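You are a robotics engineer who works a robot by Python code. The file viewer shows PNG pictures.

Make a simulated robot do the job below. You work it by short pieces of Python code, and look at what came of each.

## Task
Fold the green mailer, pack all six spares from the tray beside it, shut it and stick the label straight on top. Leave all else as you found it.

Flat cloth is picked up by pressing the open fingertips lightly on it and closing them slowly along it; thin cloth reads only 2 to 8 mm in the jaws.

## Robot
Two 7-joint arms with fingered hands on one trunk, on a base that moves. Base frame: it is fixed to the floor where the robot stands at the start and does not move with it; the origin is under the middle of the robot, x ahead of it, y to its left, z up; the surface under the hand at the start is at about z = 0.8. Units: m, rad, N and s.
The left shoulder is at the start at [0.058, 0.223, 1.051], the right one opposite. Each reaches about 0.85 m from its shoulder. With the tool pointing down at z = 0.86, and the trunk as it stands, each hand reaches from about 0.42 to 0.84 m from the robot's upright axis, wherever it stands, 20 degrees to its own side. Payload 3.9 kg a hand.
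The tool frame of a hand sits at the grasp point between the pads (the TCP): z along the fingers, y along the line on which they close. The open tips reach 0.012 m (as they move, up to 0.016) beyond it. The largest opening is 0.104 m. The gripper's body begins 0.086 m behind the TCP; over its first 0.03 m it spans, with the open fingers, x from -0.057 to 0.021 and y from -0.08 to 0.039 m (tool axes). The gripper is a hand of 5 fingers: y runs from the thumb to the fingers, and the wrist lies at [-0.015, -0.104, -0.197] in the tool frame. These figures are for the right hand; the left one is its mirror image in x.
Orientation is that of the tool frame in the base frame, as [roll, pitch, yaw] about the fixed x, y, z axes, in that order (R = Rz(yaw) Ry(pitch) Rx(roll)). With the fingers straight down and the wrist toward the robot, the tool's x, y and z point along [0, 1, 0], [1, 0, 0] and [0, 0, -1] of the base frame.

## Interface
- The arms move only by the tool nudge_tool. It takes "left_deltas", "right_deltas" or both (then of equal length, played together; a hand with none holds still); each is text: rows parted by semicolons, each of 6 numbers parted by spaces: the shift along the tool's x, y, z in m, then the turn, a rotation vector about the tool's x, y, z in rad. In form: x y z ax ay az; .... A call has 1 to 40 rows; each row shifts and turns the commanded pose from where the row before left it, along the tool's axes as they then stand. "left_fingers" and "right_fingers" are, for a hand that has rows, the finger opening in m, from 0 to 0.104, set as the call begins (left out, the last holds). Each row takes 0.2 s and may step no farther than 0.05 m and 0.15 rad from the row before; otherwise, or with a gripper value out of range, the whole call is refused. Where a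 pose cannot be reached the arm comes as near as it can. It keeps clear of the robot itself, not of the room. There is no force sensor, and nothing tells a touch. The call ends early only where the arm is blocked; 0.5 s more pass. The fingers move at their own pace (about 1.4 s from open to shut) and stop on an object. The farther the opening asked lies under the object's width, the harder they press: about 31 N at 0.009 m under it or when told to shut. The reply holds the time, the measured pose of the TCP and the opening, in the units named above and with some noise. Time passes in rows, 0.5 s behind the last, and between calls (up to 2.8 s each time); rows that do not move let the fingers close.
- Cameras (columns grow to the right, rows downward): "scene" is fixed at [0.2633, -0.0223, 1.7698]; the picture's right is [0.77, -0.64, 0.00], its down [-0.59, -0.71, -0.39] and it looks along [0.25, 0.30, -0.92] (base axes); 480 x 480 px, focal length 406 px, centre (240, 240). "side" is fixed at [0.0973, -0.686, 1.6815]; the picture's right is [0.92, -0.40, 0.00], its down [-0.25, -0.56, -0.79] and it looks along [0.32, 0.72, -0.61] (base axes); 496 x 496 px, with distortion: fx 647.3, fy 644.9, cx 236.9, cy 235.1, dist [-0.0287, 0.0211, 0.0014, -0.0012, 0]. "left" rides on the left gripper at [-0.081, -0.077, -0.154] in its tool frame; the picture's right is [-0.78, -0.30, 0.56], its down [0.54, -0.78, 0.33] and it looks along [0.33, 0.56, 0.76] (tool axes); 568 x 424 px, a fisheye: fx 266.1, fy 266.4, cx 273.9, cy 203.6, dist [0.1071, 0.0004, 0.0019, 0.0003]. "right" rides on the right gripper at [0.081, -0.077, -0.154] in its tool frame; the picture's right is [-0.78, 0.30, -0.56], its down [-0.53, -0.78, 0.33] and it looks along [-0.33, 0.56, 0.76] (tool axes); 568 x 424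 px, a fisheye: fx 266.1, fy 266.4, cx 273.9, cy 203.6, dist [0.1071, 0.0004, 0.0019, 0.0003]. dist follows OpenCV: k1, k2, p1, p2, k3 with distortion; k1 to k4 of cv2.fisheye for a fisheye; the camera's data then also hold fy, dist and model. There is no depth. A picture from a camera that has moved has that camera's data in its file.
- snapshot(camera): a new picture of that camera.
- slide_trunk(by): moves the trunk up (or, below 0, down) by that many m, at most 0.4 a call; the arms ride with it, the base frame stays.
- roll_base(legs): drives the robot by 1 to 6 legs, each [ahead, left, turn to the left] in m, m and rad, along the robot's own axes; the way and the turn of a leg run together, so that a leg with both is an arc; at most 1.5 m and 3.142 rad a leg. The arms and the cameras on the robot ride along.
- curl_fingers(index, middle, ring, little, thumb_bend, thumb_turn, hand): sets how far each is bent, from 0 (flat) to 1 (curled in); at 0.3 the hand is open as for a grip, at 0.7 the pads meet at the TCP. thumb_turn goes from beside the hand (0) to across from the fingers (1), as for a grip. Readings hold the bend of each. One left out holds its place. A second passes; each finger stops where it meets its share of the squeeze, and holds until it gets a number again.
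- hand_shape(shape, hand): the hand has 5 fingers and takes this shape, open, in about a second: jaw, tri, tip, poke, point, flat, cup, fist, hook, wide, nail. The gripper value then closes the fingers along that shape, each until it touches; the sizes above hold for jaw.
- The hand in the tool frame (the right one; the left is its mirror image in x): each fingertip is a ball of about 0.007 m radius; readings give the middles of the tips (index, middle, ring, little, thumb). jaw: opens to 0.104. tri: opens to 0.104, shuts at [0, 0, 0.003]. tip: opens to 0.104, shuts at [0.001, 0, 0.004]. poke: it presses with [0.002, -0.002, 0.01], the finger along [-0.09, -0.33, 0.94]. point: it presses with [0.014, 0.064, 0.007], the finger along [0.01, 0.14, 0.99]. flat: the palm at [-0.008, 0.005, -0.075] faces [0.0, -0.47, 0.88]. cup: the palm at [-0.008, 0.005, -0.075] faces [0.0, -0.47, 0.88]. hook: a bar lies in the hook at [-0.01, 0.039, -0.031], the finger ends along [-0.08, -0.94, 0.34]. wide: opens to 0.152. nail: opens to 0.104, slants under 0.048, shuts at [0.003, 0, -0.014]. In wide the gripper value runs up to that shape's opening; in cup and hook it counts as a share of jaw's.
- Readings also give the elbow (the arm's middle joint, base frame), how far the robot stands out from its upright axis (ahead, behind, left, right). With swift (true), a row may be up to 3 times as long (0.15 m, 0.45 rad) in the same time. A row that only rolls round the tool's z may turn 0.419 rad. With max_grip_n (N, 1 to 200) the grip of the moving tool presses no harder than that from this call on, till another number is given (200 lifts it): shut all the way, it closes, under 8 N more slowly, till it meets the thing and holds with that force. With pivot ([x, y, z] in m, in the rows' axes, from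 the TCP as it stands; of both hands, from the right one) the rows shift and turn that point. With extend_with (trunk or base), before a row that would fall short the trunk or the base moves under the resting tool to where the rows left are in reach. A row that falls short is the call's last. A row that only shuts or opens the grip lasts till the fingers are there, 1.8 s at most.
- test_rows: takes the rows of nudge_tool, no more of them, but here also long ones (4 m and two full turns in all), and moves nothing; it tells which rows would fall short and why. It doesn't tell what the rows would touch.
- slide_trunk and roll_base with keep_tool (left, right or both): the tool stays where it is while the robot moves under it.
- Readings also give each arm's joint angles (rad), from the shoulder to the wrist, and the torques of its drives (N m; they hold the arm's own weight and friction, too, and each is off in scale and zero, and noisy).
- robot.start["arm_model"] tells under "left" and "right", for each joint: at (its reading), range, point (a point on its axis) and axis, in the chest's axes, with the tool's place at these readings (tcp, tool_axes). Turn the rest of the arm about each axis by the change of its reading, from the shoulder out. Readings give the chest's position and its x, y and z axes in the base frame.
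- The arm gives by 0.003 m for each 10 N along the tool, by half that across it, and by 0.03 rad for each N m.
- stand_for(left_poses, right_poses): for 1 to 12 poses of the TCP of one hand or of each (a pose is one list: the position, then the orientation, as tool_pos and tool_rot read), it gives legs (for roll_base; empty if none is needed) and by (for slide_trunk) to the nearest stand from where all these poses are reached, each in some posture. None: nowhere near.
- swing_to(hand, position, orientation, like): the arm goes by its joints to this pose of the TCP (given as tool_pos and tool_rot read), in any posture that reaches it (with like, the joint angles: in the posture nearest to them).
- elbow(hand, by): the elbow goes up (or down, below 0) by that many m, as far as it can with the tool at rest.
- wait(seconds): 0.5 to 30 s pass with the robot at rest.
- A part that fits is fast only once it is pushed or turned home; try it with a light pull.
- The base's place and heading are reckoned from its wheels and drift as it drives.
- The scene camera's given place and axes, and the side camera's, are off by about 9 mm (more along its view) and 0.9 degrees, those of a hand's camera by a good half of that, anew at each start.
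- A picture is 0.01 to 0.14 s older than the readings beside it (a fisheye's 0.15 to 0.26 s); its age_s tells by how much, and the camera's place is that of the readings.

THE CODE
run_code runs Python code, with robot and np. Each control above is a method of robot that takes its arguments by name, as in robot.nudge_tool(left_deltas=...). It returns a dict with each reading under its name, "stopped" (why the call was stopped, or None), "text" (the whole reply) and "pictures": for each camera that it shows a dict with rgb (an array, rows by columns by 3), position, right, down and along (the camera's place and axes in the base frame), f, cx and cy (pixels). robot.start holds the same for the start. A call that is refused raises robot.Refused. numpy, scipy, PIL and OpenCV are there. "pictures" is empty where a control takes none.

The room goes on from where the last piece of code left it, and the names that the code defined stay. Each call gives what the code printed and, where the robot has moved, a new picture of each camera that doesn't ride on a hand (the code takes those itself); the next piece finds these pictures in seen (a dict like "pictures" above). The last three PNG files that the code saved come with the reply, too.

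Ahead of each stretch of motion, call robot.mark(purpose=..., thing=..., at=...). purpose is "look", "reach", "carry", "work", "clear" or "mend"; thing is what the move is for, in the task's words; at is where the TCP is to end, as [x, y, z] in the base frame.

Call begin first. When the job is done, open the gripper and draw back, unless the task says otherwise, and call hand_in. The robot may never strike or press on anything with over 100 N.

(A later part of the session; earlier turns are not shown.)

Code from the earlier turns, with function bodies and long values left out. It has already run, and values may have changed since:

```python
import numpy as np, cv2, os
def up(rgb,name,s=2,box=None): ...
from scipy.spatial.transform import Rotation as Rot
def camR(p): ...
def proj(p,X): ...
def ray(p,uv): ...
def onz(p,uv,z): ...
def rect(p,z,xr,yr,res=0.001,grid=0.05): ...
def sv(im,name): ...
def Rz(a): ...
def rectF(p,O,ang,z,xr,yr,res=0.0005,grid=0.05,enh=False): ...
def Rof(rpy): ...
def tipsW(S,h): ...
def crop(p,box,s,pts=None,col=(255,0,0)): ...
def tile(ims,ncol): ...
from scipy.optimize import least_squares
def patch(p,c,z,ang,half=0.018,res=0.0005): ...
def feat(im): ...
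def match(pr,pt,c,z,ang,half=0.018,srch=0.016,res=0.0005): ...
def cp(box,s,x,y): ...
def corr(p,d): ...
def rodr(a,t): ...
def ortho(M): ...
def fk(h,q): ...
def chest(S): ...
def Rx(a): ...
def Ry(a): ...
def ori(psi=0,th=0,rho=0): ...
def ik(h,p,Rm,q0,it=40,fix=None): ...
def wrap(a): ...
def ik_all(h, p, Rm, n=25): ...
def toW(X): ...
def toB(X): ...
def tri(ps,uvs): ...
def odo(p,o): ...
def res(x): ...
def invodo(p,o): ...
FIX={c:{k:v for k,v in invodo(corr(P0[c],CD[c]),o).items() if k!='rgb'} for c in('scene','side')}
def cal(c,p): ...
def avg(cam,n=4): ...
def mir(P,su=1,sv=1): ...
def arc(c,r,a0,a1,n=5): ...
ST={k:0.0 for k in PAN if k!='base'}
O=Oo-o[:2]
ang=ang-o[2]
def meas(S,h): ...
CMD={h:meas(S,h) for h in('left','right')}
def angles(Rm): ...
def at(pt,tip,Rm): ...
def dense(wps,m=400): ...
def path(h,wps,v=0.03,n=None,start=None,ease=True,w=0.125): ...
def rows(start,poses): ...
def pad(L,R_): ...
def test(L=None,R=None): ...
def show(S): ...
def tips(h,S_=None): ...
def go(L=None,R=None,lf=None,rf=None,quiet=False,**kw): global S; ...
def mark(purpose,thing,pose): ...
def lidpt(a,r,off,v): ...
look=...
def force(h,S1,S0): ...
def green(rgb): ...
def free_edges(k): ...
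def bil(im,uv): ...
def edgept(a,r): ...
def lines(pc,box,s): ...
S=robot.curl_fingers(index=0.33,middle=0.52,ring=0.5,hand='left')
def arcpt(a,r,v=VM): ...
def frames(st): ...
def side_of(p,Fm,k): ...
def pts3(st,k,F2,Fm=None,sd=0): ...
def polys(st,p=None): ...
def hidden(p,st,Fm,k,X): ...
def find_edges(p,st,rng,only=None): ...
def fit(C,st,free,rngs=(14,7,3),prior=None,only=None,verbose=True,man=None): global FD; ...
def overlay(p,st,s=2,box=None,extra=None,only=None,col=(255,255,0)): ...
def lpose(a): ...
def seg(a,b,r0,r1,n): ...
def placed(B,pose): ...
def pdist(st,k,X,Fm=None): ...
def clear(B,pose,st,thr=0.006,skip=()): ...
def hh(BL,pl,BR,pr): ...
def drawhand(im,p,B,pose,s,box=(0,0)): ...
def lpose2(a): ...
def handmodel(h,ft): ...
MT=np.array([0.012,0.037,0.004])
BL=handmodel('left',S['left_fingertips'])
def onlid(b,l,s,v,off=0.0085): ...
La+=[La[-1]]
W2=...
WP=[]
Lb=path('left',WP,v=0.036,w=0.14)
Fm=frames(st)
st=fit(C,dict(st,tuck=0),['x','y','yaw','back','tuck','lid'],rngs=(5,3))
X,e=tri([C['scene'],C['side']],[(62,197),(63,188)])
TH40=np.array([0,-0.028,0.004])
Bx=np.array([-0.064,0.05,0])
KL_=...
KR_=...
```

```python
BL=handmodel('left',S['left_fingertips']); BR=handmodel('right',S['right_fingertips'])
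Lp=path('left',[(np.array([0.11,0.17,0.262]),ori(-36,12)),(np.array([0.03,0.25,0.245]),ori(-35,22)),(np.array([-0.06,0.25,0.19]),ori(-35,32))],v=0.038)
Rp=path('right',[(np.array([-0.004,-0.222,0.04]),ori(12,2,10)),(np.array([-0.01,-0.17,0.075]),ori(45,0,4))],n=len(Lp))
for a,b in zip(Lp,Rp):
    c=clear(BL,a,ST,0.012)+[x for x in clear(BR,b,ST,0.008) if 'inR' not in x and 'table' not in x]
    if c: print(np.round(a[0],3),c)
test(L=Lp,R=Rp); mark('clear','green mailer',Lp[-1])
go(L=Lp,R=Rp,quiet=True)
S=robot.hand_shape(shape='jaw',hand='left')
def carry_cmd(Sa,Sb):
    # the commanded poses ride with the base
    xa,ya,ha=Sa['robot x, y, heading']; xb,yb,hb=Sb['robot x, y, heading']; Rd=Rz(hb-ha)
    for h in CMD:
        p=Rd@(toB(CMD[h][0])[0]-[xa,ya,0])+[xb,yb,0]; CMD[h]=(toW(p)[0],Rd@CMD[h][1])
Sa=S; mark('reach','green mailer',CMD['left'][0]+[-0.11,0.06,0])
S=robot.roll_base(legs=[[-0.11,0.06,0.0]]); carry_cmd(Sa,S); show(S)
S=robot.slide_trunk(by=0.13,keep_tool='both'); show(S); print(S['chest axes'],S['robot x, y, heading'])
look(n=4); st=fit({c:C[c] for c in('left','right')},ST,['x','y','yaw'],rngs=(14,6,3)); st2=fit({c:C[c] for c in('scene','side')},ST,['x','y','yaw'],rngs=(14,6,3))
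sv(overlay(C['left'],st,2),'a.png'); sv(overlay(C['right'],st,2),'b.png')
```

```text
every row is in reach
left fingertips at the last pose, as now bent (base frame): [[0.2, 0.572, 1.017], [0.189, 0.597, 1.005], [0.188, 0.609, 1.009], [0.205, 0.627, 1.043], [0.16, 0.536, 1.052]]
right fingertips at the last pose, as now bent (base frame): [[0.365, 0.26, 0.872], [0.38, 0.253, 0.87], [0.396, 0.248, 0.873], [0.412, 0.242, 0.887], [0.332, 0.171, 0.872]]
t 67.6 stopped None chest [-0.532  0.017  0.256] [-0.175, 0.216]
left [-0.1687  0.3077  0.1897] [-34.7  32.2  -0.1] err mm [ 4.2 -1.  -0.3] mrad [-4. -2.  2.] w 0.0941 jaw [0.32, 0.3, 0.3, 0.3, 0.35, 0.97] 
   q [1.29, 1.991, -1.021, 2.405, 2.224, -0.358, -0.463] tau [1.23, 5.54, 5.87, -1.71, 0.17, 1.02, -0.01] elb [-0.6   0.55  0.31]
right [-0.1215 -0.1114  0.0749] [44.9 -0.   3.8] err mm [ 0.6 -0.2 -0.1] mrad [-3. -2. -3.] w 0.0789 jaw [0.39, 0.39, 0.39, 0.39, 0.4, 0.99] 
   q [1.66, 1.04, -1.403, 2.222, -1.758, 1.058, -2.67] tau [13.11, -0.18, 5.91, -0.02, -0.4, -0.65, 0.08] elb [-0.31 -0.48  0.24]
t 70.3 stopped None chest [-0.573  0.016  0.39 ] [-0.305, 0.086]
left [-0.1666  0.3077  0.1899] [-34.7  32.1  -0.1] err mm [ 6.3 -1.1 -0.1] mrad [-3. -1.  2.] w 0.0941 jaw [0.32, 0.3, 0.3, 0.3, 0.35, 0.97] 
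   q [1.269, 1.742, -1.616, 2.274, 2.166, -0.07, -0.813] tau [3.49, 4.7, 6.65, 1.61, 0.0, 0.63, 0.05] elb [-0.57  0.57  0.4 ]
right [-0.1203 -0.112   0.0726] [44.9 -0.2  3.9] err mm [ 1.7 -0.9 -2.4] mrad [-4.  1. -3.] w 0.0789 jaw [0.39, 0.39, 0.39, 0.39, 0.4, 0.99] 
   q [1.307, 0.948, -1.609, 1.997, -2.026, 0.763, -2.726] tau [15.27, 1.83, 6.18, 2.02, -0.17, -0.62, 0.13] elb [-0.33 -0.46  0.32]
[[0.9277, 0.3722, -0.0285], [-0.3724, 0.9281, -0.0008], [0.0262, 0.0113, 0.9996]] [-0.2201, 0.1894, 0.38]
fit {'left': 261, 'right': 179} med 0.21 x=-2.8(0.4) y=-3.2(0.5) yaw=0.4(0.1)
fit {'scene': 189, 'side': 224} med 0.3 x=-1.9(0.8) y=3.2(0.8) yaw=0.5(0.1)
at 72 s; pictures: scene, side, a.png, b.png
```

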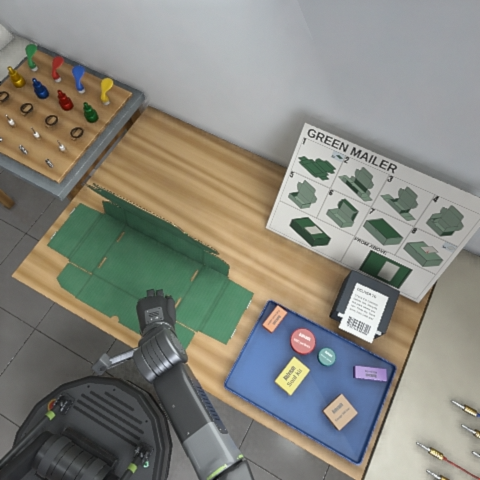

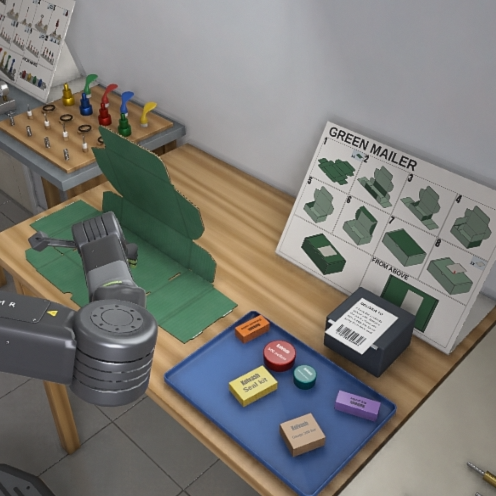

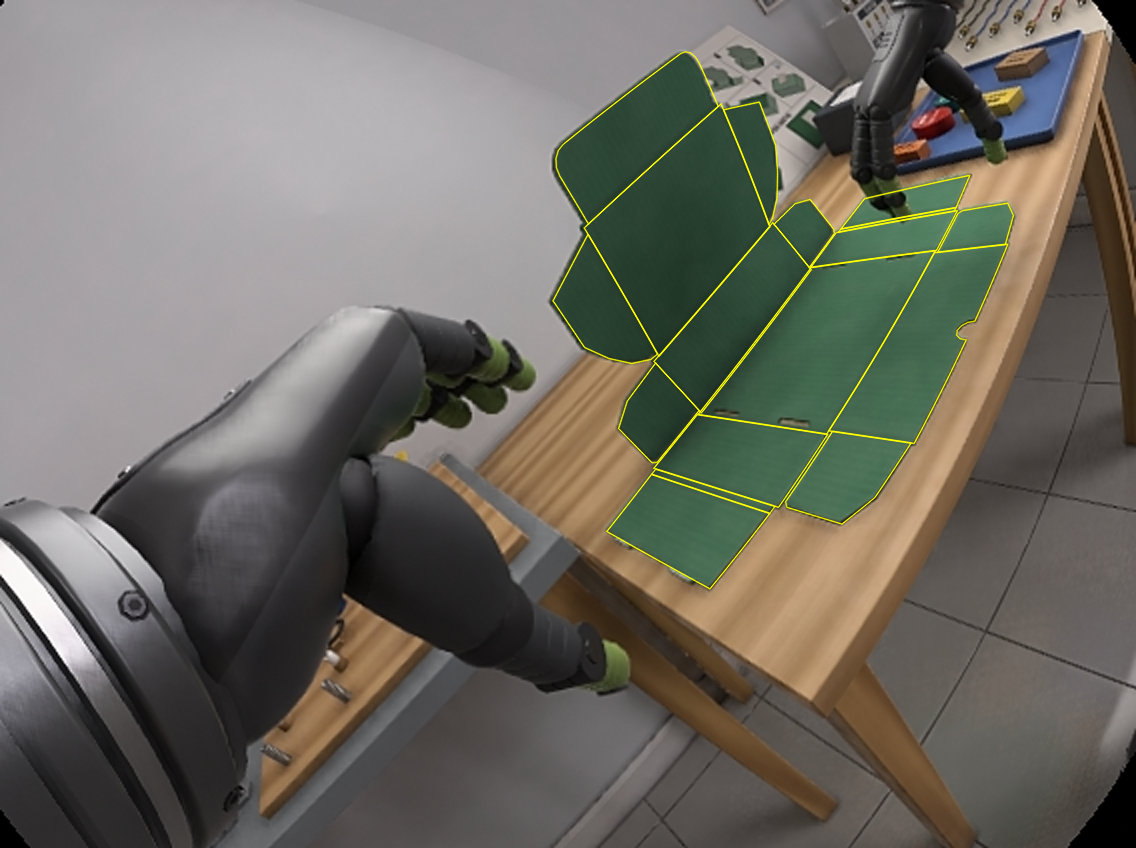

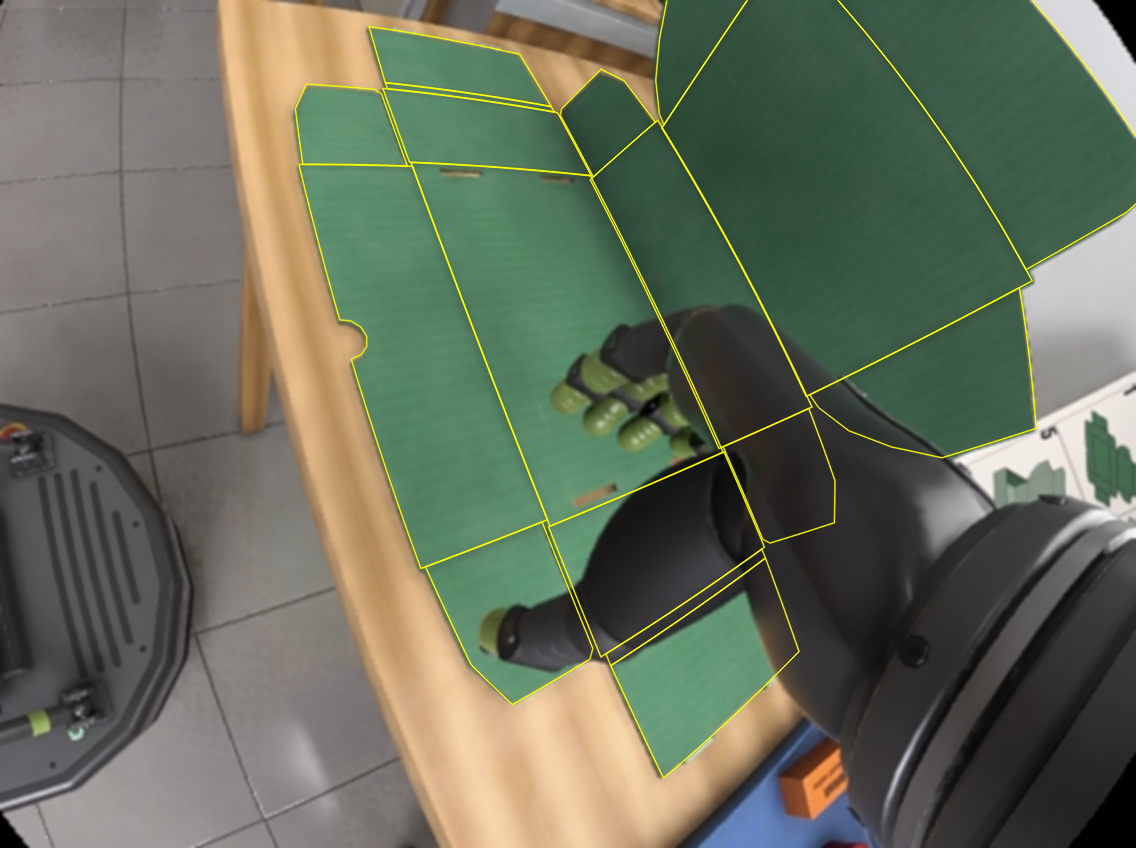

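```python
def recal(C,st,cams_=('scene','side')):
    for c in cams_:
        for rg in(5,3,2):
            E=find_edges(C[c],st,rg); Fm=frames(st)
            X=np.array([toB(pts3(st,k,f[None],Fm,side_of(C[c],Fm,k)))[0] for k,f,_,_ in E]); uv=np.array([e[2] for e in E]); n=np.array([e[3] for e in E])
            def rs(d):
                e=((proj(corr(C[c],d),X)-uv)*n).sum(1)/0.6; return np.r_[np.sign(e)*np.sqrt(np.log1p(e*e)),d/np.array([.003]*3+[.0012]*3)]
            d=least_squares(rs,np.zeros(6),x_scale=0.001).x; C[c]=corr(C[c],d); print(c,len(E),np.round(d*1000,1))
        FIX[c]={k:v for k,v in C[c].items() if k!='rgb'}
st=fit({c:C[c] for c in('left','right')},st,['x','y','yaw','z','back','lid','tuck'],rngs=(3,),prior={'z':0.001}); ST.update(st)
recal(C,ST)
CMD={h:meas(S,h) for h in CMD}
def rel(p,st=None): st=st or ST; return Rz(np.radians(st['yaw']))@np.array(p,float)+np.array([st['x'],st['y'],0])
BR=handmodel('right',S['right_fingertips']); Rh=ori(75,0,-4); h0=rel([0.018,-0.06,0.0105]); D=np.array([-0.068-ST['x'],0.054-ST['y'],0])
print(clear(BR,(h0,Rh),dict(ST,front=135),0.008))
Ra=path('right',[(h0+[-0.02,-0.008,0.035],ori(72,0,-3)),(h0+[0,0,0.01],Rh)],v=0.035)+[(h0+[0,0,0.003],Rh),(h0,Rh),(h0,Rh)]
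Rb=path('right',[(h0+D,Rh)],n=8,start=Ra[-1])
TH40=np.array([0,-0.028,0.004]); Bx=np.array([-0.068,0.054,0])
pre=at(Bx+[-0.19,0.085,0.0],TH40,ori(-35,50))
Lp=path('left',[(np.array([-0.225,0.22,0.11]),ori(-35,42)),pre],n=len(Ra)+len(Rb))
test(L=Lp,R=Ra+Rb); mark('work','green mailer',Rb[-1])
go(L=Lp,R=Ra+Rb,lf=0.05); print(S['left_fingertips'])
look(n=3); st=fit(C,dict(ST,x=-0.068,y=0.054),['x','y','yaw','back','lid'],rngs=(25,12,6,3))
sv(overlay(C['left'],st,2),'a.png'); sv(overlay(C['right'],st,2),'b.png')
```

```text
fit {'left': 261, 'right': 179} med 0.18 x=-2.7(0.5) y=-3.4(0.5) yaw=0.4(0.1) z=-2.8(0.5) back=77.4(0.6) lid=25.0(0.9) tuck=-0.6(1.8)
scene 192 [ 5.6 -2.8 -6.  -2.2  0.1  0.8]
scene 193 [ 0.2 -1.3 -0.3 -1.6 -0.1  0.8]
scene 192 [-0.1 -1.   0.3 -1.2  0.   0.5]
side 237 [  4.7   1.4 -10.5  -1.    0.7   1.7]
side 229 [-0.3 -0.6 -1.4 -0.6  0.3  0.8]
side 227 [-0.4 -0.7 -0.5 -0.5  0.3  0.4]
['index_tip/table -0', 'index_tip/base -1', 'middle_tip/table 1', 'middle_tip/base 0', 'ring_tip/table 5', 'ring_tip/base 5', 'little_tip/back 3', 'little/back 6', 'thumb_tip/table 0', 'thumb_tip/base -1', 'thumb_tip/outR 6']
right hand would fall short: row 3, 4, 5, 6, 8 (row 3: joint 7 at its end (1 is at the shoulder); short by 0.018 m and 0.07 rad; another posture of the arm reaches the last pose; with extend_with the robot looks for a place from which the rows are in reach)
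left fingertips at the last pose, as now bent (base frame): [[0.058, 0.393, 0.868], [0.064, 0.409, 0.868], [0.066, 0.426, 0.871], [0.053, 0.445, 0.881], [-0.015, 0.416, 0.779]]
right fingertips at the last pose, as now bent (base frame): [[0.245, 0.4, 0.81], [0.261, 0.401, 0.811], [0.277, 0.404, 0.816], [0.292, 0.407, 0.832], [0.262, 0.306, 0.811]]
t 76.0 stopped None chest [-0.571  0.016  0.386] [-0.305, 0.086]
left [-0.1851  0.2866  0.1707] [-34.5  34.5  -0.3] err mm [ 60.6 156.1 146.7] mrad [151. 224.   5.] w 0.0496 jaw [0.51, 0.51, 0.51, 0.51, 0.5, 1.0] 
   q [1.532, 1.758, -1.97, 2.34, 2.171, 0.026, -0.918] tau [3.84, 1.64, 5.97, 2.11, 0.0, 0.57, 0.05] elb [-0.58  0.57  0.38]
right [-0.0725 -0.0951  0.0697] [54.9  0.4  1.3] err mm [-22.9 -89.2  59.2] mrad [  45.   82. -350.] w 0.0789 jaw [0.39, 0.39, 0.39, 0.39, 0.4, 0.99] 
   q [1.822, 0.682, -2.278, 1.778, -1.567, 0.332, -3.014] tau [17.24, -1.56, 5.79, -0.6, -0.16, -0.66, 0.15] elb [-0.27 -0.4   0.43]
[[-0.0061, 0.0324, 0.0044], [0.011, 0.0319, 0.0036], [0.0275, 0.0327, 0.0], [0.0422, 0.0352, -0.0113], [0.0, -0.0335, 0.004]]
fit {'left': 51, 'right': 15, 'scene': 16, 'side': 19} med 0.22 x=-72.0(1.3) y=47.2(1.7) yaw=-0.1(0.4) back=65.1(1.0) lid=34.9(1.2)
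at 76 s; pictures: scene, side, a.png, b.png
```

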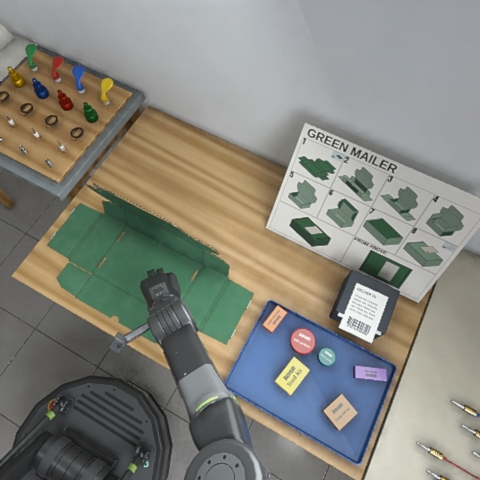

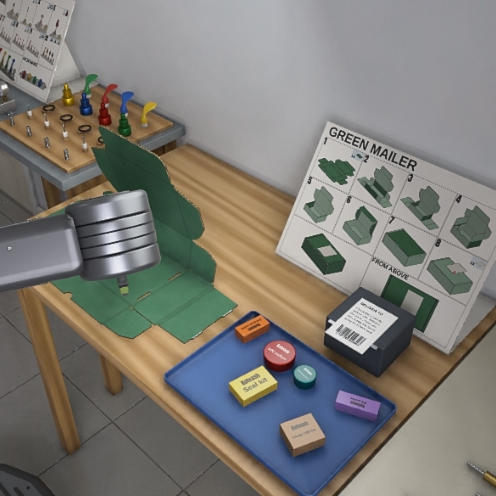

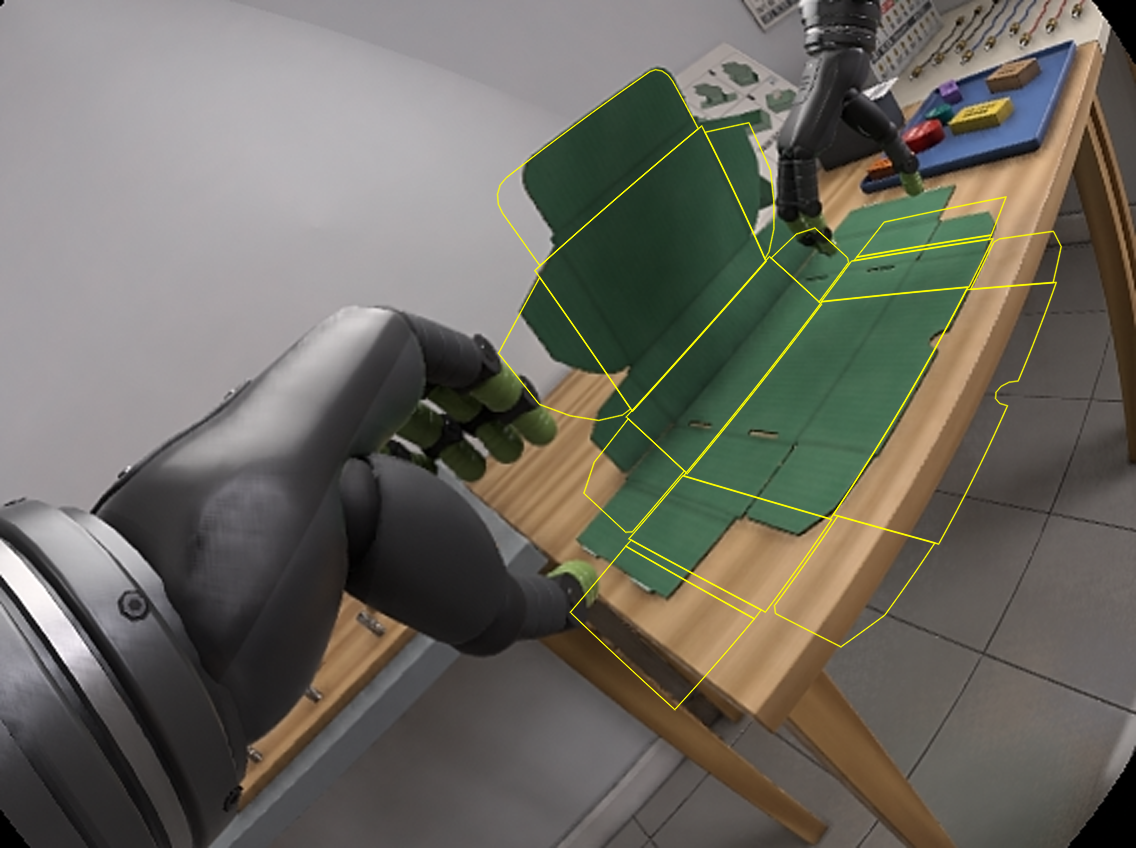

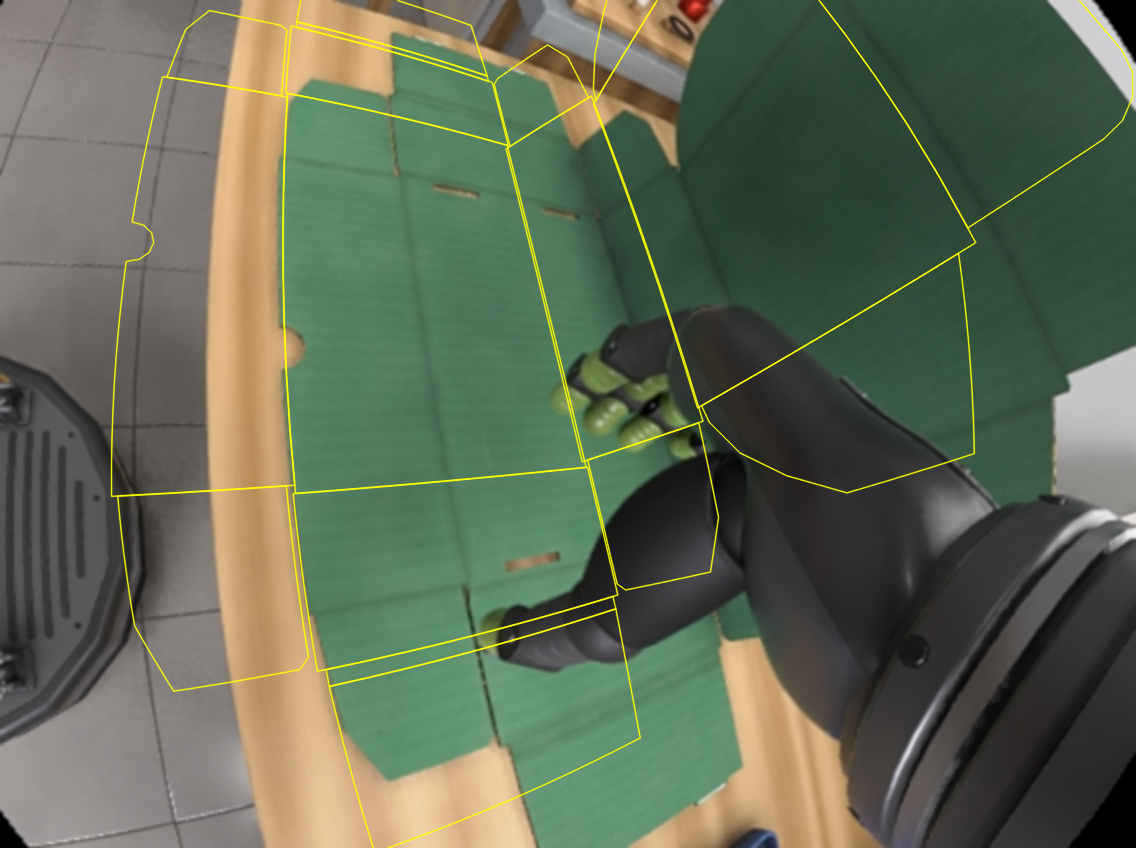

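```python
CMD={h:meas(S,h) for h in CMD}
def chestW(S): p,Rm=chest(S); return toW(p)[0],Rz(-ang)@Rm
def fkW(h,q):
    cP,cRR=chestW(S); p,Rm,P,A=fk(h,q); return cP+cRR@p,cRR@Rm,cP+P@cRR.T
def sols(h,pose,n=25):
    cP,cRR=chestW(S); return ik_all(h,cRR.T@(pose[0]-cP),cRR.T@pose[1],n)
KR_={'now':CMD['right'],'hold0':(h0,Rh),'hold':(h0+D,Rh),'hold60':(h0+D,ori(60)),'ear':(Bx+[0.1,-0.19,0.05],ori(0,10)),'ear2':(Bx+[-0.1,-0.19,0.05],ori(20,10)),'flapin':at(Bx+[-0.01,-0.255,0.01],TH40,ori(90,45)),'top':(Bx+[-0.015,-0.15,0.12],ori(90,30)),'pinch':(Bx+[-0.015,-0.115,0.028],ori(90,0))}
for n,pose in KR_.items():
    o=sols('right',pose)
    for sg in(1,-1):
        oo=[k for k in o if k[1][5]*sg>0]
        if oo: mg,q=max(oo,key=lambda k:k[0]); print(n,sg,round(mg,2),np.round(q,2),np.round(fkW('right',q)[2][3],2))
```

```text
now 1 0.32 [ 0.52  0.24 -0.27  1.77 -2.38  1.6   2.68] [-0.36 -0.28  0.11]
now -1 0.75 [ 0.96  0.75 -1.08  1.77  1.2  -1.03 -0.07] [-0.32 -0.42  0.24]
hold0 1 0.77 [ 1.38  0.46 -1.78  1.14 -1.15  0.68  2.24] [-0.24 -0.34  0.32]
hold0 -1 0.88 [ 1.26  0.47 -1.55  1.14  1.78 -0.79 -0.85] [-0.25 -0.34  0.29]
hold 1 0.58 [ 0.67  0.21 -0.62  1.45 -2.24  1.33  2.42] [-0.32 -0.27  0.14]
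hold -1 0.89 [ 1.22  0.49 -1.55  1.45  1.45 -0.75 -0.44] [-0.25 -0.34  0.27]
hold60 1 0.36 [ 0.59  0.14 -0.5   1.5  -2.44  1.36  2.65] [-0.34 -0.24  0.12]
hold60 -1 0.91 [ 1.2   0.51 -1.55  1.5   1.25 -0.73 -0.02] [-0.26 -0.35  0.27]
ear 1 0.24 [ 1.47  0.63 -1.9   1.65 -2.62  0.94 -1.6 ] [-0.26 -0.39  0.34]
ear -1 0.87 [ 0.98  0.62 -1.2   1.65  0.37 -1.13  1.09] [-0.3  -0.38  0.23]
ear2 1 0.02 [ 0.13  0.68 -0.5   2.33 -2.84  1.23 -2.63] [-0.49 -0.41  0.13]
ear2 -1 0.19 [ 0.59  0.99 -1.08  2.33  0.27 -1.1   1.  ] [-0.42 -0.47  0.22]
flapin 1 0.67 [ 1.15  0.78 -1.78  0.94  0.04  1.34  0.97] [-0.31 -0.42  0.27]
flapin -1 0.5 [ 0.66  0.63 -0.62  0.94  2.29 -1.51 -1.78] [-0.36 -0.39  0.18]
top 1 1.03 [ 1.13  0.86 -1.32  1.49 -0.69  0.95  1.69] [-0.32 -0.44  0.28]
top -1 0.81 [ 0.78  0.71 -0.73  1.49  2.03 -1.2  -1.23] [-0.34 -0.41  0.21]
pinch 1 0.79 [ 1.33  0.62 -1.67  1.48 -1.25  0.84  2.22] [-0.26 -0.38  0.31]
pinch -1 1.02 [ 1.18  0.62 -1.43  1.48  1.73 -0.97 -0.89] [-0.27 -0.38  0.27]
at 76 s; pictures: none, as the robot has not moved
```

```python
q0=np.array(S['right_joint angles']); tgt=(np.array([-0.05,-0.088,0.07]),ori(62,0,0))
best=None
for mg,q in sols('right',tgt,41):
    if q[5]>0 or mg<0.15: continue
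    dev=0; zmin=9; cl=[]
    for t in np.linspace(0,1,25):
        p,Rm,P=fkW('right',q0+(q-q0)*t); dev=max(dev,np.linalg.norm(p-(CMD['right'][0]*(1-t)+tgt[0]*t))); zmin=min(zmin,p[2]); cl+=clear(BR,(p,Rm),ST,0.015)
    print(round(mg,2),np.round(q,2),round(dev,3),round(zmin,3),cl[:4])
```

```text
0.67 [ 1.57  0.71 -1.9   1.63  1.67 -0.59 -0.23] 0.179 0.069 ['index_tip/lid 6', 'index/lid 10', 'index_tip/lid -1', 'index/lid 6']
0.74 [ 1.52  0.72 -1.83  1.63  1.63 -0.63 -0.23] 0.185 0.069 ['index_tip/lid 11', 'index/lid 12', 'index_tip/lid 1', 'index/lid 5']
0.81 [ 1.47  0.73 -1.76  1.63  1.59 -0.67 -0.23] 0.19 0.069 ['index_tip/lid 7', 'index/lid 7', 'index_tip/lid -4', 'index/lid 1']
0.88 [ 1.42  0.73 -1.69  1.63  1.56 -0.71 -0.23] 0.196 0.069 ['index/lid 13', 'index_tip/lid 3', 'index/lid 3', 'index_tip/lid -8']
0.88 [ 1.38  0.74 -1.62  1.63  1.53 -0.75 -0.23] 0.201 0.069 ['index_tip/lid 12', 'index/lid 9', 'index_tip/lid -1', 'index/lid -1']
0.88 [ 1.33  0.74 -1.55  1.63  1.5  -0.79 -0.23] 0.207 0.069 ['index_tip/lid 9', 'index/lid 6', 'index_tip/lid -5', 'index/lid -4']
0.88 [ 1.28  0.74 -1.48  1.63  1.47 -0.83 -0.23] 0.212 0.069 ['index/lid 14', 'index_tip/lid 6', 'index/lid 3', 'index_tip/lid -8']
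0.88 [ 1.23  0.73 -1.41  1.63  1.44 -0.87 -0.24] 0.218 0.069 ['index/lid 12', 'index_tip/lid 3', 'index_tip/tuck 9', 'index/lid -0']
0.88 [ 1.18  0.72 -1.34  1.63  1.41 -0.91 -0.25] 0.223 0.069 ['index/lid 10', 'index_tip/lid -0', 'index_tip/tuck 3', 'index/lid -3']
0.88 [ 1.13  0.71 -1.27  1.63  1.38 -0.95 -0.26] 0.229 0.069 ['index_tip/lid 14', 'index/lid 7', 'index/tuck 11', 'index_tip/lid -3']
0.88 [ 1.08  0.7  -1.2   1.63  1.35 -0.99 -0.27] 0.235 0.069 ['index_tip/lid 12', 'index_tip/tuck 12', 'index/lid 5', 'index/tuck 7']
0.88 [ 1.04  0.69 -1.13  1.63  1.32 -1.03 -0.28] 0.242 0.069 ['index_tip/lid 10', 'index_tip/tuck 10', 'index/lid 3', 'index/tuck 3']
0.88 [ 0.99  0.67 -1.06  1.63  1.28 -1.07 -0.29] 0.249 0.069 ['index/lid 14', 'index/tuck 14', 'index_tip/lid 11', 'index_tip/tuck 8']
0.88 [ 0.95  0.65 -0.99  1.63  1.25 -1.11 -0.31] 0.257 0.069 ['index/lid 14', 'index/tuck 13', 'index_tip/lid 15', 'index_tip/tuck 6']
0.85 [ 0.9   0.62 -0.92  1.63  1.22 -1.16 -0.33] 0.264 0.069 ['index/tuck 11', 'index_tip/tuck 4', 'index/lid 8', 'index/tuck -3']
0.81 [ 0.86  0.59 -0.85  1.63  1.18 -1.2  -0.34] 0.273 0.069 ['index/tuck 10', 'middle/tuck 15', 'index_tip/tuck 2', 'index/lid 14']
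0.76 [ 0.82  0.56 -0.78  1.63  1.15 -1.25 -0.37] 0.282 0.069 ['index/tuck 9', 'middle/lid 15', 'middle/tuck 13', 'index_tip/tuck 0']
0.71 [ 0.78  0.52 -0.71  1.63  1.11 -1.3  -0.39] 0.292 0.069 ['index/tuck 7', 'middle/tuck 12', 'index_tip/tuck -1', 'index/tuck -9']
0.66 [ 0.74  0.48 -0.64  1.63  1.07 -1.34 -0.42] 0.302 0.069 ['index/tuck 7', 'middle/tuck 10', 'index_tip/tuck -2', 'index/tuck -9']
0.61 [ 0.71  0.44 -0.57  1.63  1.02 -1.39 -0.45] 0.314 0.069 ['index/tuck 6', 'middle/tuck 9', 'index_tip/tuck -0', 'index/tuck -9']
0.56 [ 0.68  0.39 -0.5   1.63  0.97 -1.45 -0.48] 0.326 0.069 ['index/tuck 5', 'middle/tuck 8', 'index_tip/tuck 12', 'index/tuck -4']
0.51 [ 0.65  0.34 -0.43  1.63  0.92 -1.5  -0.52] 0.34 0.069 ['index/tuck 7', 'middle/tuck 7', 'index/tuck 8', 'middle/tuck -8']
0.46 [ 0.62  0.28 -0.36  1.63  0.87 -1.55 -0.56] 0.354 0.069 ['index/tuck 15', 'middle/tuck 7', 'middle/tuck 3', 'ring/tuck 2']
0.41 [ 0.6   0.22 -0.29  1.63  0.81 -1.6  -0.6 ] 0.37 0.069 ['middle/tuck 13', 'ring/tuck 14', 'ring/tuck 8', 'ring/tuck 14']
0.36 [ 0.59  0.16 -0.22  1.63  0.74 -1.65 -0.65] 0.387 0.069 ['palm/tuck 14', 'palm/tuck -1', 'index/tuck 8', 'middle/tuck 12']
0.31 [ 0.57  0.09 -0.15  1.63  0.68 -1.7  -0.71] 0.405 0.069 ['index/tuck 13', 'palm/tuck -3', 'index/tuck 3', 'middle/tuck 11']
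0.27 [ 0.57  0.02 -0.08  1.63  0.6  -1.74 -0.77] 0.423 0.069 ['palm/tuck 13', 'index/tuck 8', 'palm/tuck -9', 'index/tuck -5']
0.23 [ 0.56 -0.04 -0.01  1.63  0.53 -1.78 -0.83] 0.443 0.069 ['palm/tuck 7', 'index/tuck 1', 'middle/tuck 12', 'thumb/tuck 8']
0.19 [ 0.57 -0.11  0.06  1.63  0.45 -1.81 -0.9 ] 0.463 0.069 ['index/tuck 7', 'palm/tuck -3', 'index/tuck -10', 'middle/tuck 4']
0.16 [ 0.57 -0.18  0.13  1.63  0.37 -1.84 -0.97] 0.484 0.069 ['palm/tuck 13', 'index/tuck -5', 'middle/tuck 10', 'thumb/tuck 7']
at 76 s; pictures: none, as the robot has not moved
```

```python
def minclear(B,pose,st):
    X=np.vstack(list(placed(B,pose).values()))[::2]; Fm=frames(st)
    return min([pdist(st,k,X,Fm).min() for k in('lid','tuck','duR','back','beR')]+[(X[:,2]-X[:,3]).min()])
R_=[]
for tp in((-0.08,-0.10,0.09),(-0.12,-0.13,0.10),(-0.16,-0.16,0.11),(-0.12,-0.2,0.12)):
  for o in((62,0,0),(70,15,0)):
    tgt=(np.array(tp),ori(*o))
    for mg,q in sols('right',tgt,13):
        if mg<0.3 or abs(q[2]-q0[2])>1.0: continue
        dev=0; mc=9
        for t in np.linspace(0.05,1,12):
            p,Rm,P=fkW('right',q0+(q-q0)*t); dev=max(dev,np.linalg.norm(p-(CMD['right'][0]*(1-t)+tgt[0]*t))); mc=min(mc,minclear(BR,(p,Rm),ST))
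        R_.append((mc,dev,mg,tp,o,q))
for r in sorted(R_,key=lambda r:-r[0])[:40]: print(round(r[0],3),round(r[1],3),round(r[2],2),r[3],r[4],np.round(r[5],2))
```

```text
0.057 0.07 0.66 (-0.12, -0.2, 0.12) (70, 15, 0) [ 1.6   1.22 -1.9   1.85 -0.83  0.6   2.04]
0.057 0.075 0.66 (-0.12, -0.2, 0.12) (70, 15, 0) [ 1.41  1.23 -1.67  1.85 -0.94  0.66  2.11]
0.056 0.082 0.66 (-0.12, -0.2, 0.12) (70, 15, 0) [ 1.22  1.23 -1.43  1.85 -1.04  0.71  2.17]
0.055 0.069 0.47 (-0.16, -0.16, 0.11) (70, 15, 0) [ 1.56  1.23 -1.9   2.04 -1.08  0.47  2.28]
0.054 0.071 0.61 (-0.12, -0.13, 0.1) (70, 15, 0) [ 1.54  1.06 -1.9   1.9  -1.05  0.43  2.3 ]
0.054 0.074 0.47 (-0.16, -0.16, 0.11) (70, 15, 0) [ 1.36  1.24 -1.67  2.04 -1.17  0.53  2.35]
0.054 0.076 0.61 (-0.12, -0.13, 0.1) (70, 15, 0) [ 1.36  1.08 -1.67  1.9  -1.2   0.52  2.39]
0.053 0.083 0.55 (-0.12, -0.13, 0.1) (70, 15, 0) [ 1.17  1.08 -1.43  1.9  -1.3   0.61  2.45]
0.053 0.081 0.47 (-0.16, -0.16, 0.11) (70, 15, 0) [ 1.16  1.24 -1.43  2.04 -1.25  0.6   2.39]
0.053 0.084 0.55 (-0.08, -0.1, 0.09) (70, 15, 0) [ 1.19  0.92 -1.43  1.75 -1.32  0.62  2.45]
0.053 0.072 0.67 (-0.08, -0.1, 0.09) (70, 15, 0) [ 1.53  0.9  -1.9   1.75 -0.98  0.42  2.27]
0.053 0.077 0.61 (-0.08, -0.1, 0.09) (70, 15, 0) [ 1.36  0.93 -1.67  1.75 -1.18  0.52  2.39]
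0.047 0.155 0.47 (-0.16, -0.16, 0.11) (70, 15, 0) [ 1.56  1.23 -1.9   2.04  2.06 -0.47 -0.86]
0.042 0.163 0.47 (-0.16, -0.16, 0.11) (70, 15, 0) [ 1.36  1.24 -1.67  2.04  1.97 -0.53 -0.79]
0.038 0.171 0.47 (-0.16, -0.16, 0.11) (70, 15, 0) [ 1.16  1.24 -1.43  2.04  1.89 -0.6  -0.75]
0.028 0.185 0.41 (-0.16, -0.16, 0.11) (62, 0, 0) [ 1.65  1.12 -1.9   2.1   1.52 -0.67 -0.12]
0.023 0.196 0.41 (-0.16, -0.16, 0.11) (62, 0, 0) [ 1.45  1.14 -1.67  2.1   1.48 -0.76 -0.13]
0.023 0.152 0.61 (-0.12, -0.13, 0.1) (70, 15, 0) [ 1.54  1.06 -1.9   1.9   2.09 -0.43 -0.84]
0.02 0.206 0.41 (-0.16, -0.16, 0.11) (62, 0, 0) [ 1.25  1.14 -1.43  2.1   1.44 -0.85 -0.15]
0.018 0.164 0.61 (-0.12, -0.13, 0.1) (70, 15, 0) [ 1.36  1.08 -1.67  1.9   1.94 -0.52 -0.75]
0.012 0.175 0.61 (-0.12, -0.13, 0.1) (70, 15, 0) [ 1.17  1.08 -1.43  1.9   1.84 -0.61 -0.69]
0.011 0.169 0.55 (-0.12, -0.2, 0.12) (70, 15, 0) [ 1.6   1.22 -1.9   1.85  2.31 -0.6  -1.11]
0.01 0.182 0.56 (-0.12, -0.13, 0.1) (62, 0, 0) [ 1.63  0.96 -1.9   1.96  1.54 -0.64 -0.11]
0.005 0.176 0.66 (-0.12, -0.2, 0.12) (70, 15, 0) [ 1.41  1.23 -1.67  1.85  2.2  -0.66 -1.03]
0.003 0.194 0.58 (-0.12, -0.2, 0.12) (62, 0, 0) [ 1.69  1.14 -1.9   1.93  1.77 -0.71 -0.42]
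0.002 0.196 0.56 (-0.12, -0.13, 0.1) (62, 0, 0) [ 1.45  0.98 -1.67  1.96  1.48 -0.75 -0.12]
-0.0 0.184 0.66 (-0.12, -0.2, 0.12) (70, 15, 0) [ 1.22  1.23 -1.43  1.85  2.11 -0.71 -0.97]
-0.001 0.151 0.67 (-0.08, -0.1, 0.09) (70, 15, 0) [ 1.53  0.9  -1.9   1.75  2.16 -0.42 -0.87]
-0.004 0.209 0.56 (-0.12, -0.13, 0.1) (62, 0, 0) [ 1.26  0.98 -1.43  1.96  1.42 -0.87 -0.14]
-0.006 0.204 0.58 (-0.12, -0.2, 0.12) (62, 0, 0) [ 1.5   1.15 -1.67  1.93  1.7  -0.8  -0.4 ]
-0.006 0.197 0.73 (-0.08, -0.1, 0.09) (62, 0, 0) [ 1.44  0.83 -1.67  1.79  1.5  -0.75 -0.14]
-0.007 0.214 0.58 (-0.12, -0.2, 0.12) (62, 0, 0) [ 1.31  1.15 -1.43  1.93  1.64 -0.88 -0.38]
-0.008 0.18 0.67 (-0.08, -0.1, 0.09) (62, 0, 0) [ 1.61  0.8  -1.9   1.79  1.6  -0.62 -0.14]
-0.008 0.165 0.76 (-0.08, -0.1, 0.09) (70, 15, 0) [ 1.36  0.93 -1.67  1.75  1.96 -0.52 -0.75]
-0.008 0.18 0.76 (-0.08, -0.1, 0.09) (70, 15, 0) [ 1.19  0.92 -1.43  1.75  1.82 -0.62 -0.69]
-0.009 0.213 0.73 (-0.08, -0.1, 0.09) (62, 0, 0) [ 1.27  0.83 -1.43  1.79  1.42 -0.87 -0.16]
at 76 s; pictures: none, as the robot has not moved
```

```python
def swing(h,pose,like):
    global S
    S=robot.swing_to(hand=h,position=toB(pose[0])[0].tolist(),orientation=Rot.from_matrix(Rz(ang)@pose[1]).as_euler('xyz').tolist(),like=[float(x) for x in like]); CMD[h]=pose; show(S)
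def test(L=None,R=None,strict=True):
    L,R=pad(L,R); kw={}
    if L: kw['left_deltas']=rows(CMD['left'],L)
    if R: kw['right_deltas']=rows(CMD['right'],R)
    r=robot.test_rows(**kw); t=r['text']; ok='every row is in reach' in t
    if not ok or not strict: print('\n'.join(l for l in t.split('\n') if 'fingertips' not in l))
    if strict and not ok: raise RuntimeError('out of reach')
    return ok
tgt=(np.array([-0.16,-0.16,0.11]),ori(70,15,0)); mark('reach','green mailer',tgt)
swing('right',tgt,[1.56,1.23,-1.9,2.04,2.06,-0.47,-0.86])
Rh=ori(75,0,-4); h0=rel([0.014,-0.058,0.0105]); D=np.array([-0.068-ST['x'],0.054-ST['y'],0])
Ra=path('right',[(h0+[-0.03,-0.012,0.04],ori(74,3,-3)),(h0+[0,0,0.01],Rh)],v=0.04)+[(h0+[0,0,0.003],Rh),(h0,Rh),(h0,Rh)]
Rb=path('right',[(h0+D,Rh)],n=8,start=Ra[-1])
TH40=np.array([0,-0.0335,0.004]); pre=at(Bx+[-0.19,0.085,0.0],TH40,ori(-35,50))
Lp=path('left',[(np.array([-0.225,0.22,0.11]),ori(-35,42)),pre],n=len(Ra)+len(Rb))
test(L=Lp,R=Ra+Rb); mark('work','green mailer',Rb[-1])
go(L=Lp,R=Ra+Rb)
look(n=3); st=fit(C,dict(ST,x=-0.068,y=0.054),['x','y','yaw','back','lid'],rngs=(25,12,6,3))
sv(overlay(C['left'],st,2),'a.png'); sv(overlay(C['right'],st,2),'b.png')
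```

```text
t 81.5 stopped None chest [-0.572  0.015  0.389] [-0.305, 0.086]
left [-0.185   0.2862  0.1708] [-34.7  34.5  -0.3] err mm [ 0.2 -0.4  0.1] mrad [-0.  0. -2.] w 0.0496 jaw [0.51, 0.51, 0.51, 0.51, 0.5, 1.0] 
   q [1.546, 1.752, -1.99, 2.337, 2.166, 0.026, -0.916] tau [3.12, 1.48, 6.03, 2.15, 0.0, 0.64, 0.0] elb [-0.58  0.56  0.38]
right [-0.1608 -0.1607  0.1097] [70.1 15.  -0.1] err mm [-0.8 -0.7 -0.3] mrad [ 0. -2.  1.] w 0.0789 jaw [0.39, 0.39, 0.39, 0.39, 0.4, 0.99] 
   q [1.574, 1.229, -1.932, 2.037, 2.089, -0.459, -0.89] tau [11.63, -0.42, 5.66, 1.09, 0.26, 0.68, 0.02] elb [-0.4  -0.51  0.38]
t 85.9 stopped None chest [-0.572  0.015  0.389] [-0.305, 0.086]
left [-0.2427  0.131   0.0287] [-34.9  50.2  -0.4] err mm [0.2 2.6 0.5] mrad [-5. -0. -3.] w 0.0496 jaw [0.51, 0.51, 0.51, 0.51, 0.5, 1.0] 
   q [0.864, 1.023, -2.129, 2.147, 1.688, 1.086, -0.935] tau [5.92, 4.61, 3.57, 4.68, -0.92, 0.74, 0.06] elb [-0.41  0.51  0.26]
right [-0.0499 -0.0021  0.0134] [74.9  0.3 -4.3] err mm [3.7 1.8 2.9] mrad [ 3. -6. -1.] w 0.0804 jaw [0.39, 0.39, 0.39, 0.39, 0.39, 0.98] 
   q [1.581, 0.407, -2.131, 1.463, 1.881, -0.367, -0.49] tau [16.71, -1.1, 3.52, -0.02, 0.17, 0.15, 0.16] elb [-0.22 -0.32  0.37]
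fit {'left': 46, 'right': 11, 'scene': 17, 'side': 15} med 0.32 x=-69.5(0.6) y=32.6(1.5) yaw=-0.7(0.2) back=51.4(0.8) lid=53.5(1.0)
at 86 s; pictures: scene, side, a.png, b.png
```

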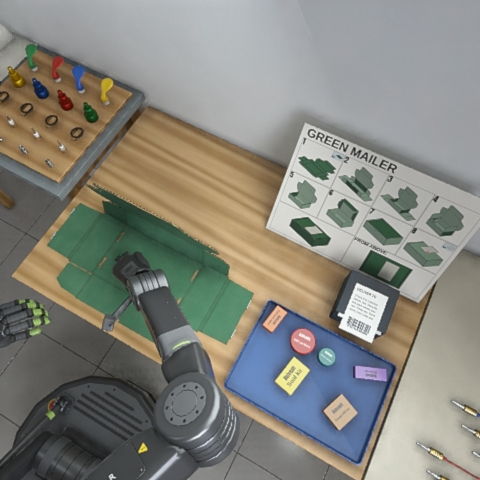

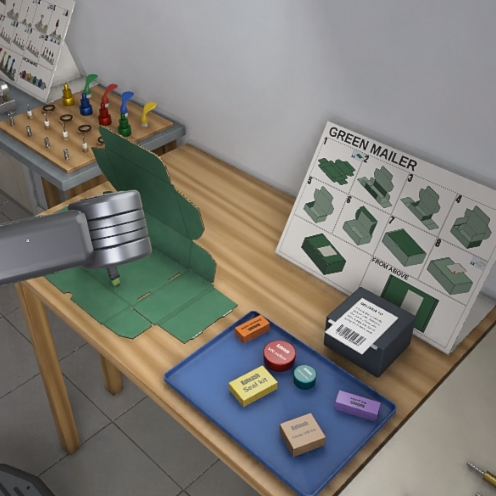

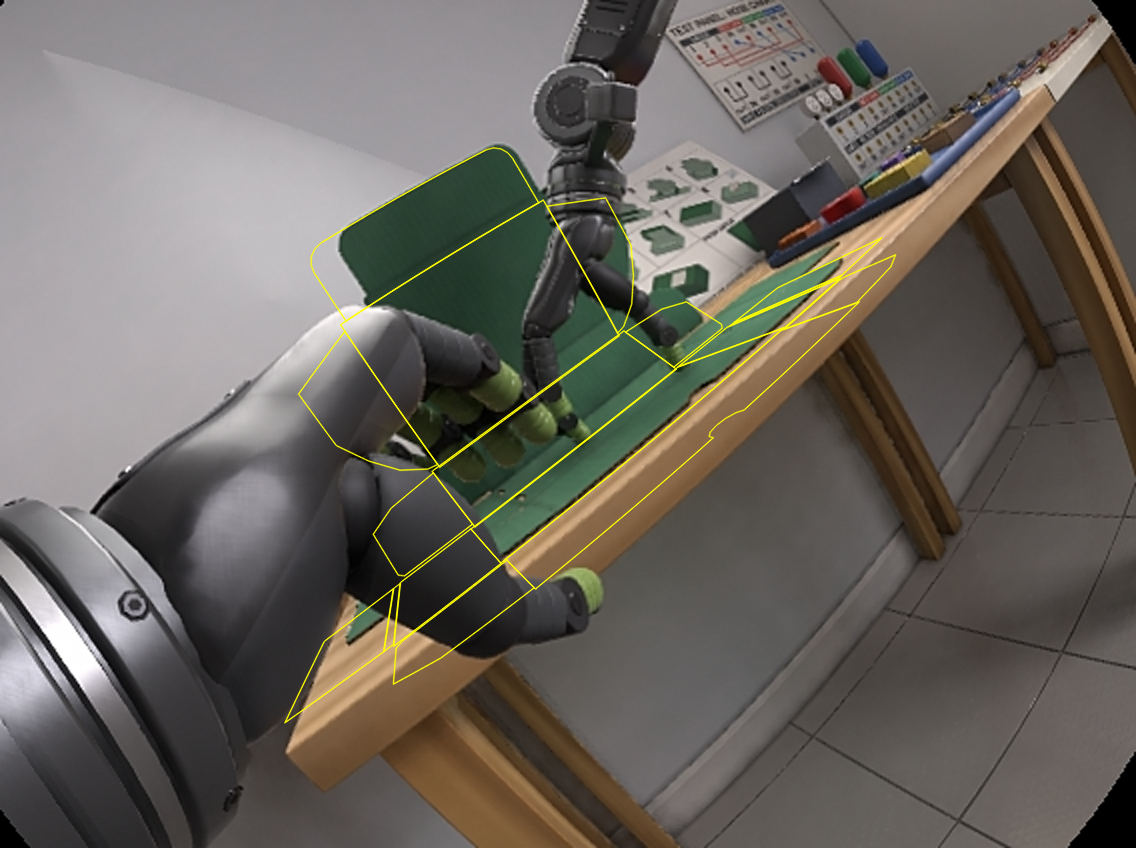

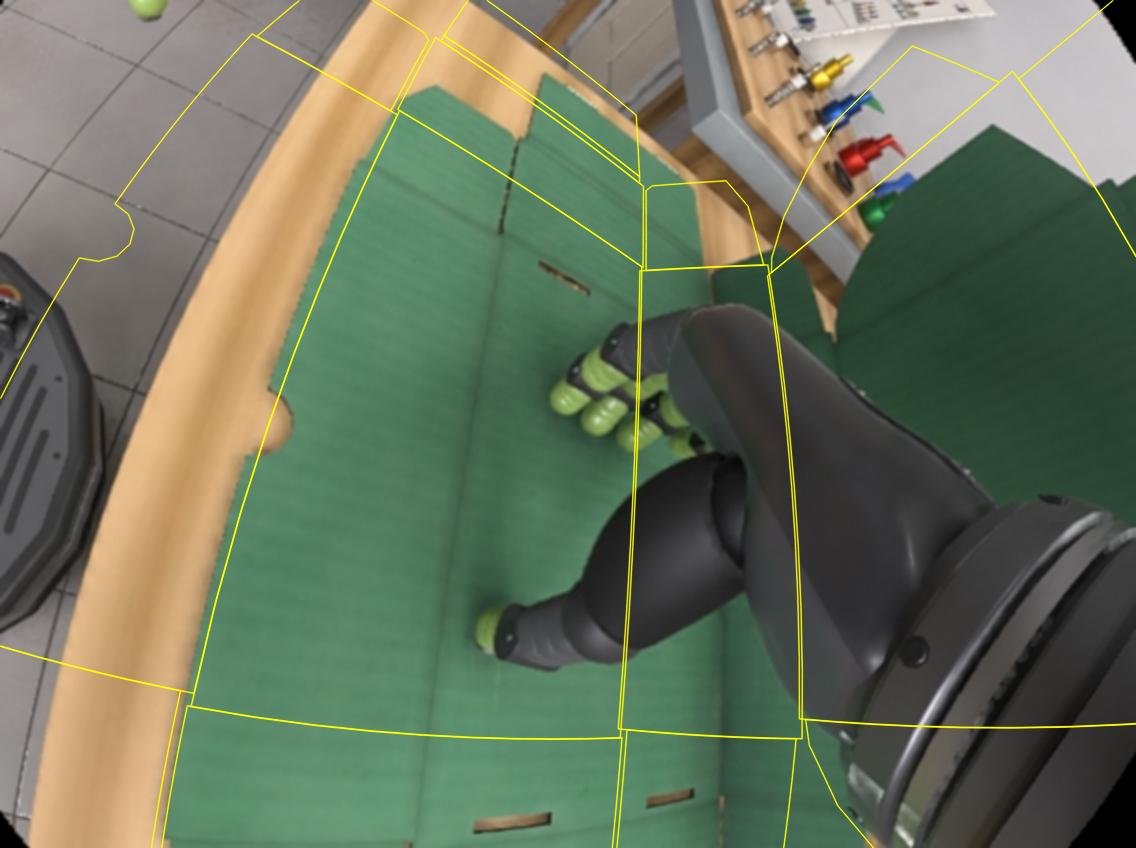

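```python
st=fit(C,ST,['x','y','yaw'],rngs=(10,6,3)); ST.update(st)
Rh=ori(80,0,0); h0=rel([0.012,-0.066,0.0])
Ra=path('right',[(np.array([-0.04,-0.012,0.022]),ori(76,0,-3)),(h0+[0,0,0.022],Rh)],v=0.03)
test(R=Ra); mark('mend','green mailer',Ra[-1]); go(R=Ra,quiet=True)
S=robot.hand_shape(shape='wide',hand='right'); print(S['right_fingertips'],S['right_gripper_width']); print(np.round(tips('right'),4))
BR=handmodel('right',S['right_fingertips'])
look(n=3); sv(overlay(C['left'],ST,4,(230,0,450,260)),'a.png')
```

```text
fit {'left': 93, 'right': 130, 'scene': 185, 'side': 183} med 0.3 x=-2.2(0.4) y=-2.7(0.5) yaw=0.4(0.1)
[[0.0061, 0.0821, -0.0142], [-0.0107, 0.0803, -0.011], [-0.0281, 0.0794, -0.0142], [-0.0447, 0.0743, -0.0342], [-0.001, -0.0836, -0.0131]] 0.1486
[[ 0.0185  0.0137  0.0356]
 [ 0.0347  0.009   0.0323]
 [ 0.0517  0.005   0.0355]
 [ 0.0672 -0.0029  0.0555]
 [-0.0037 -0.1507  0.0345]]
at 89 s; pictures: scene, side, a.png
```

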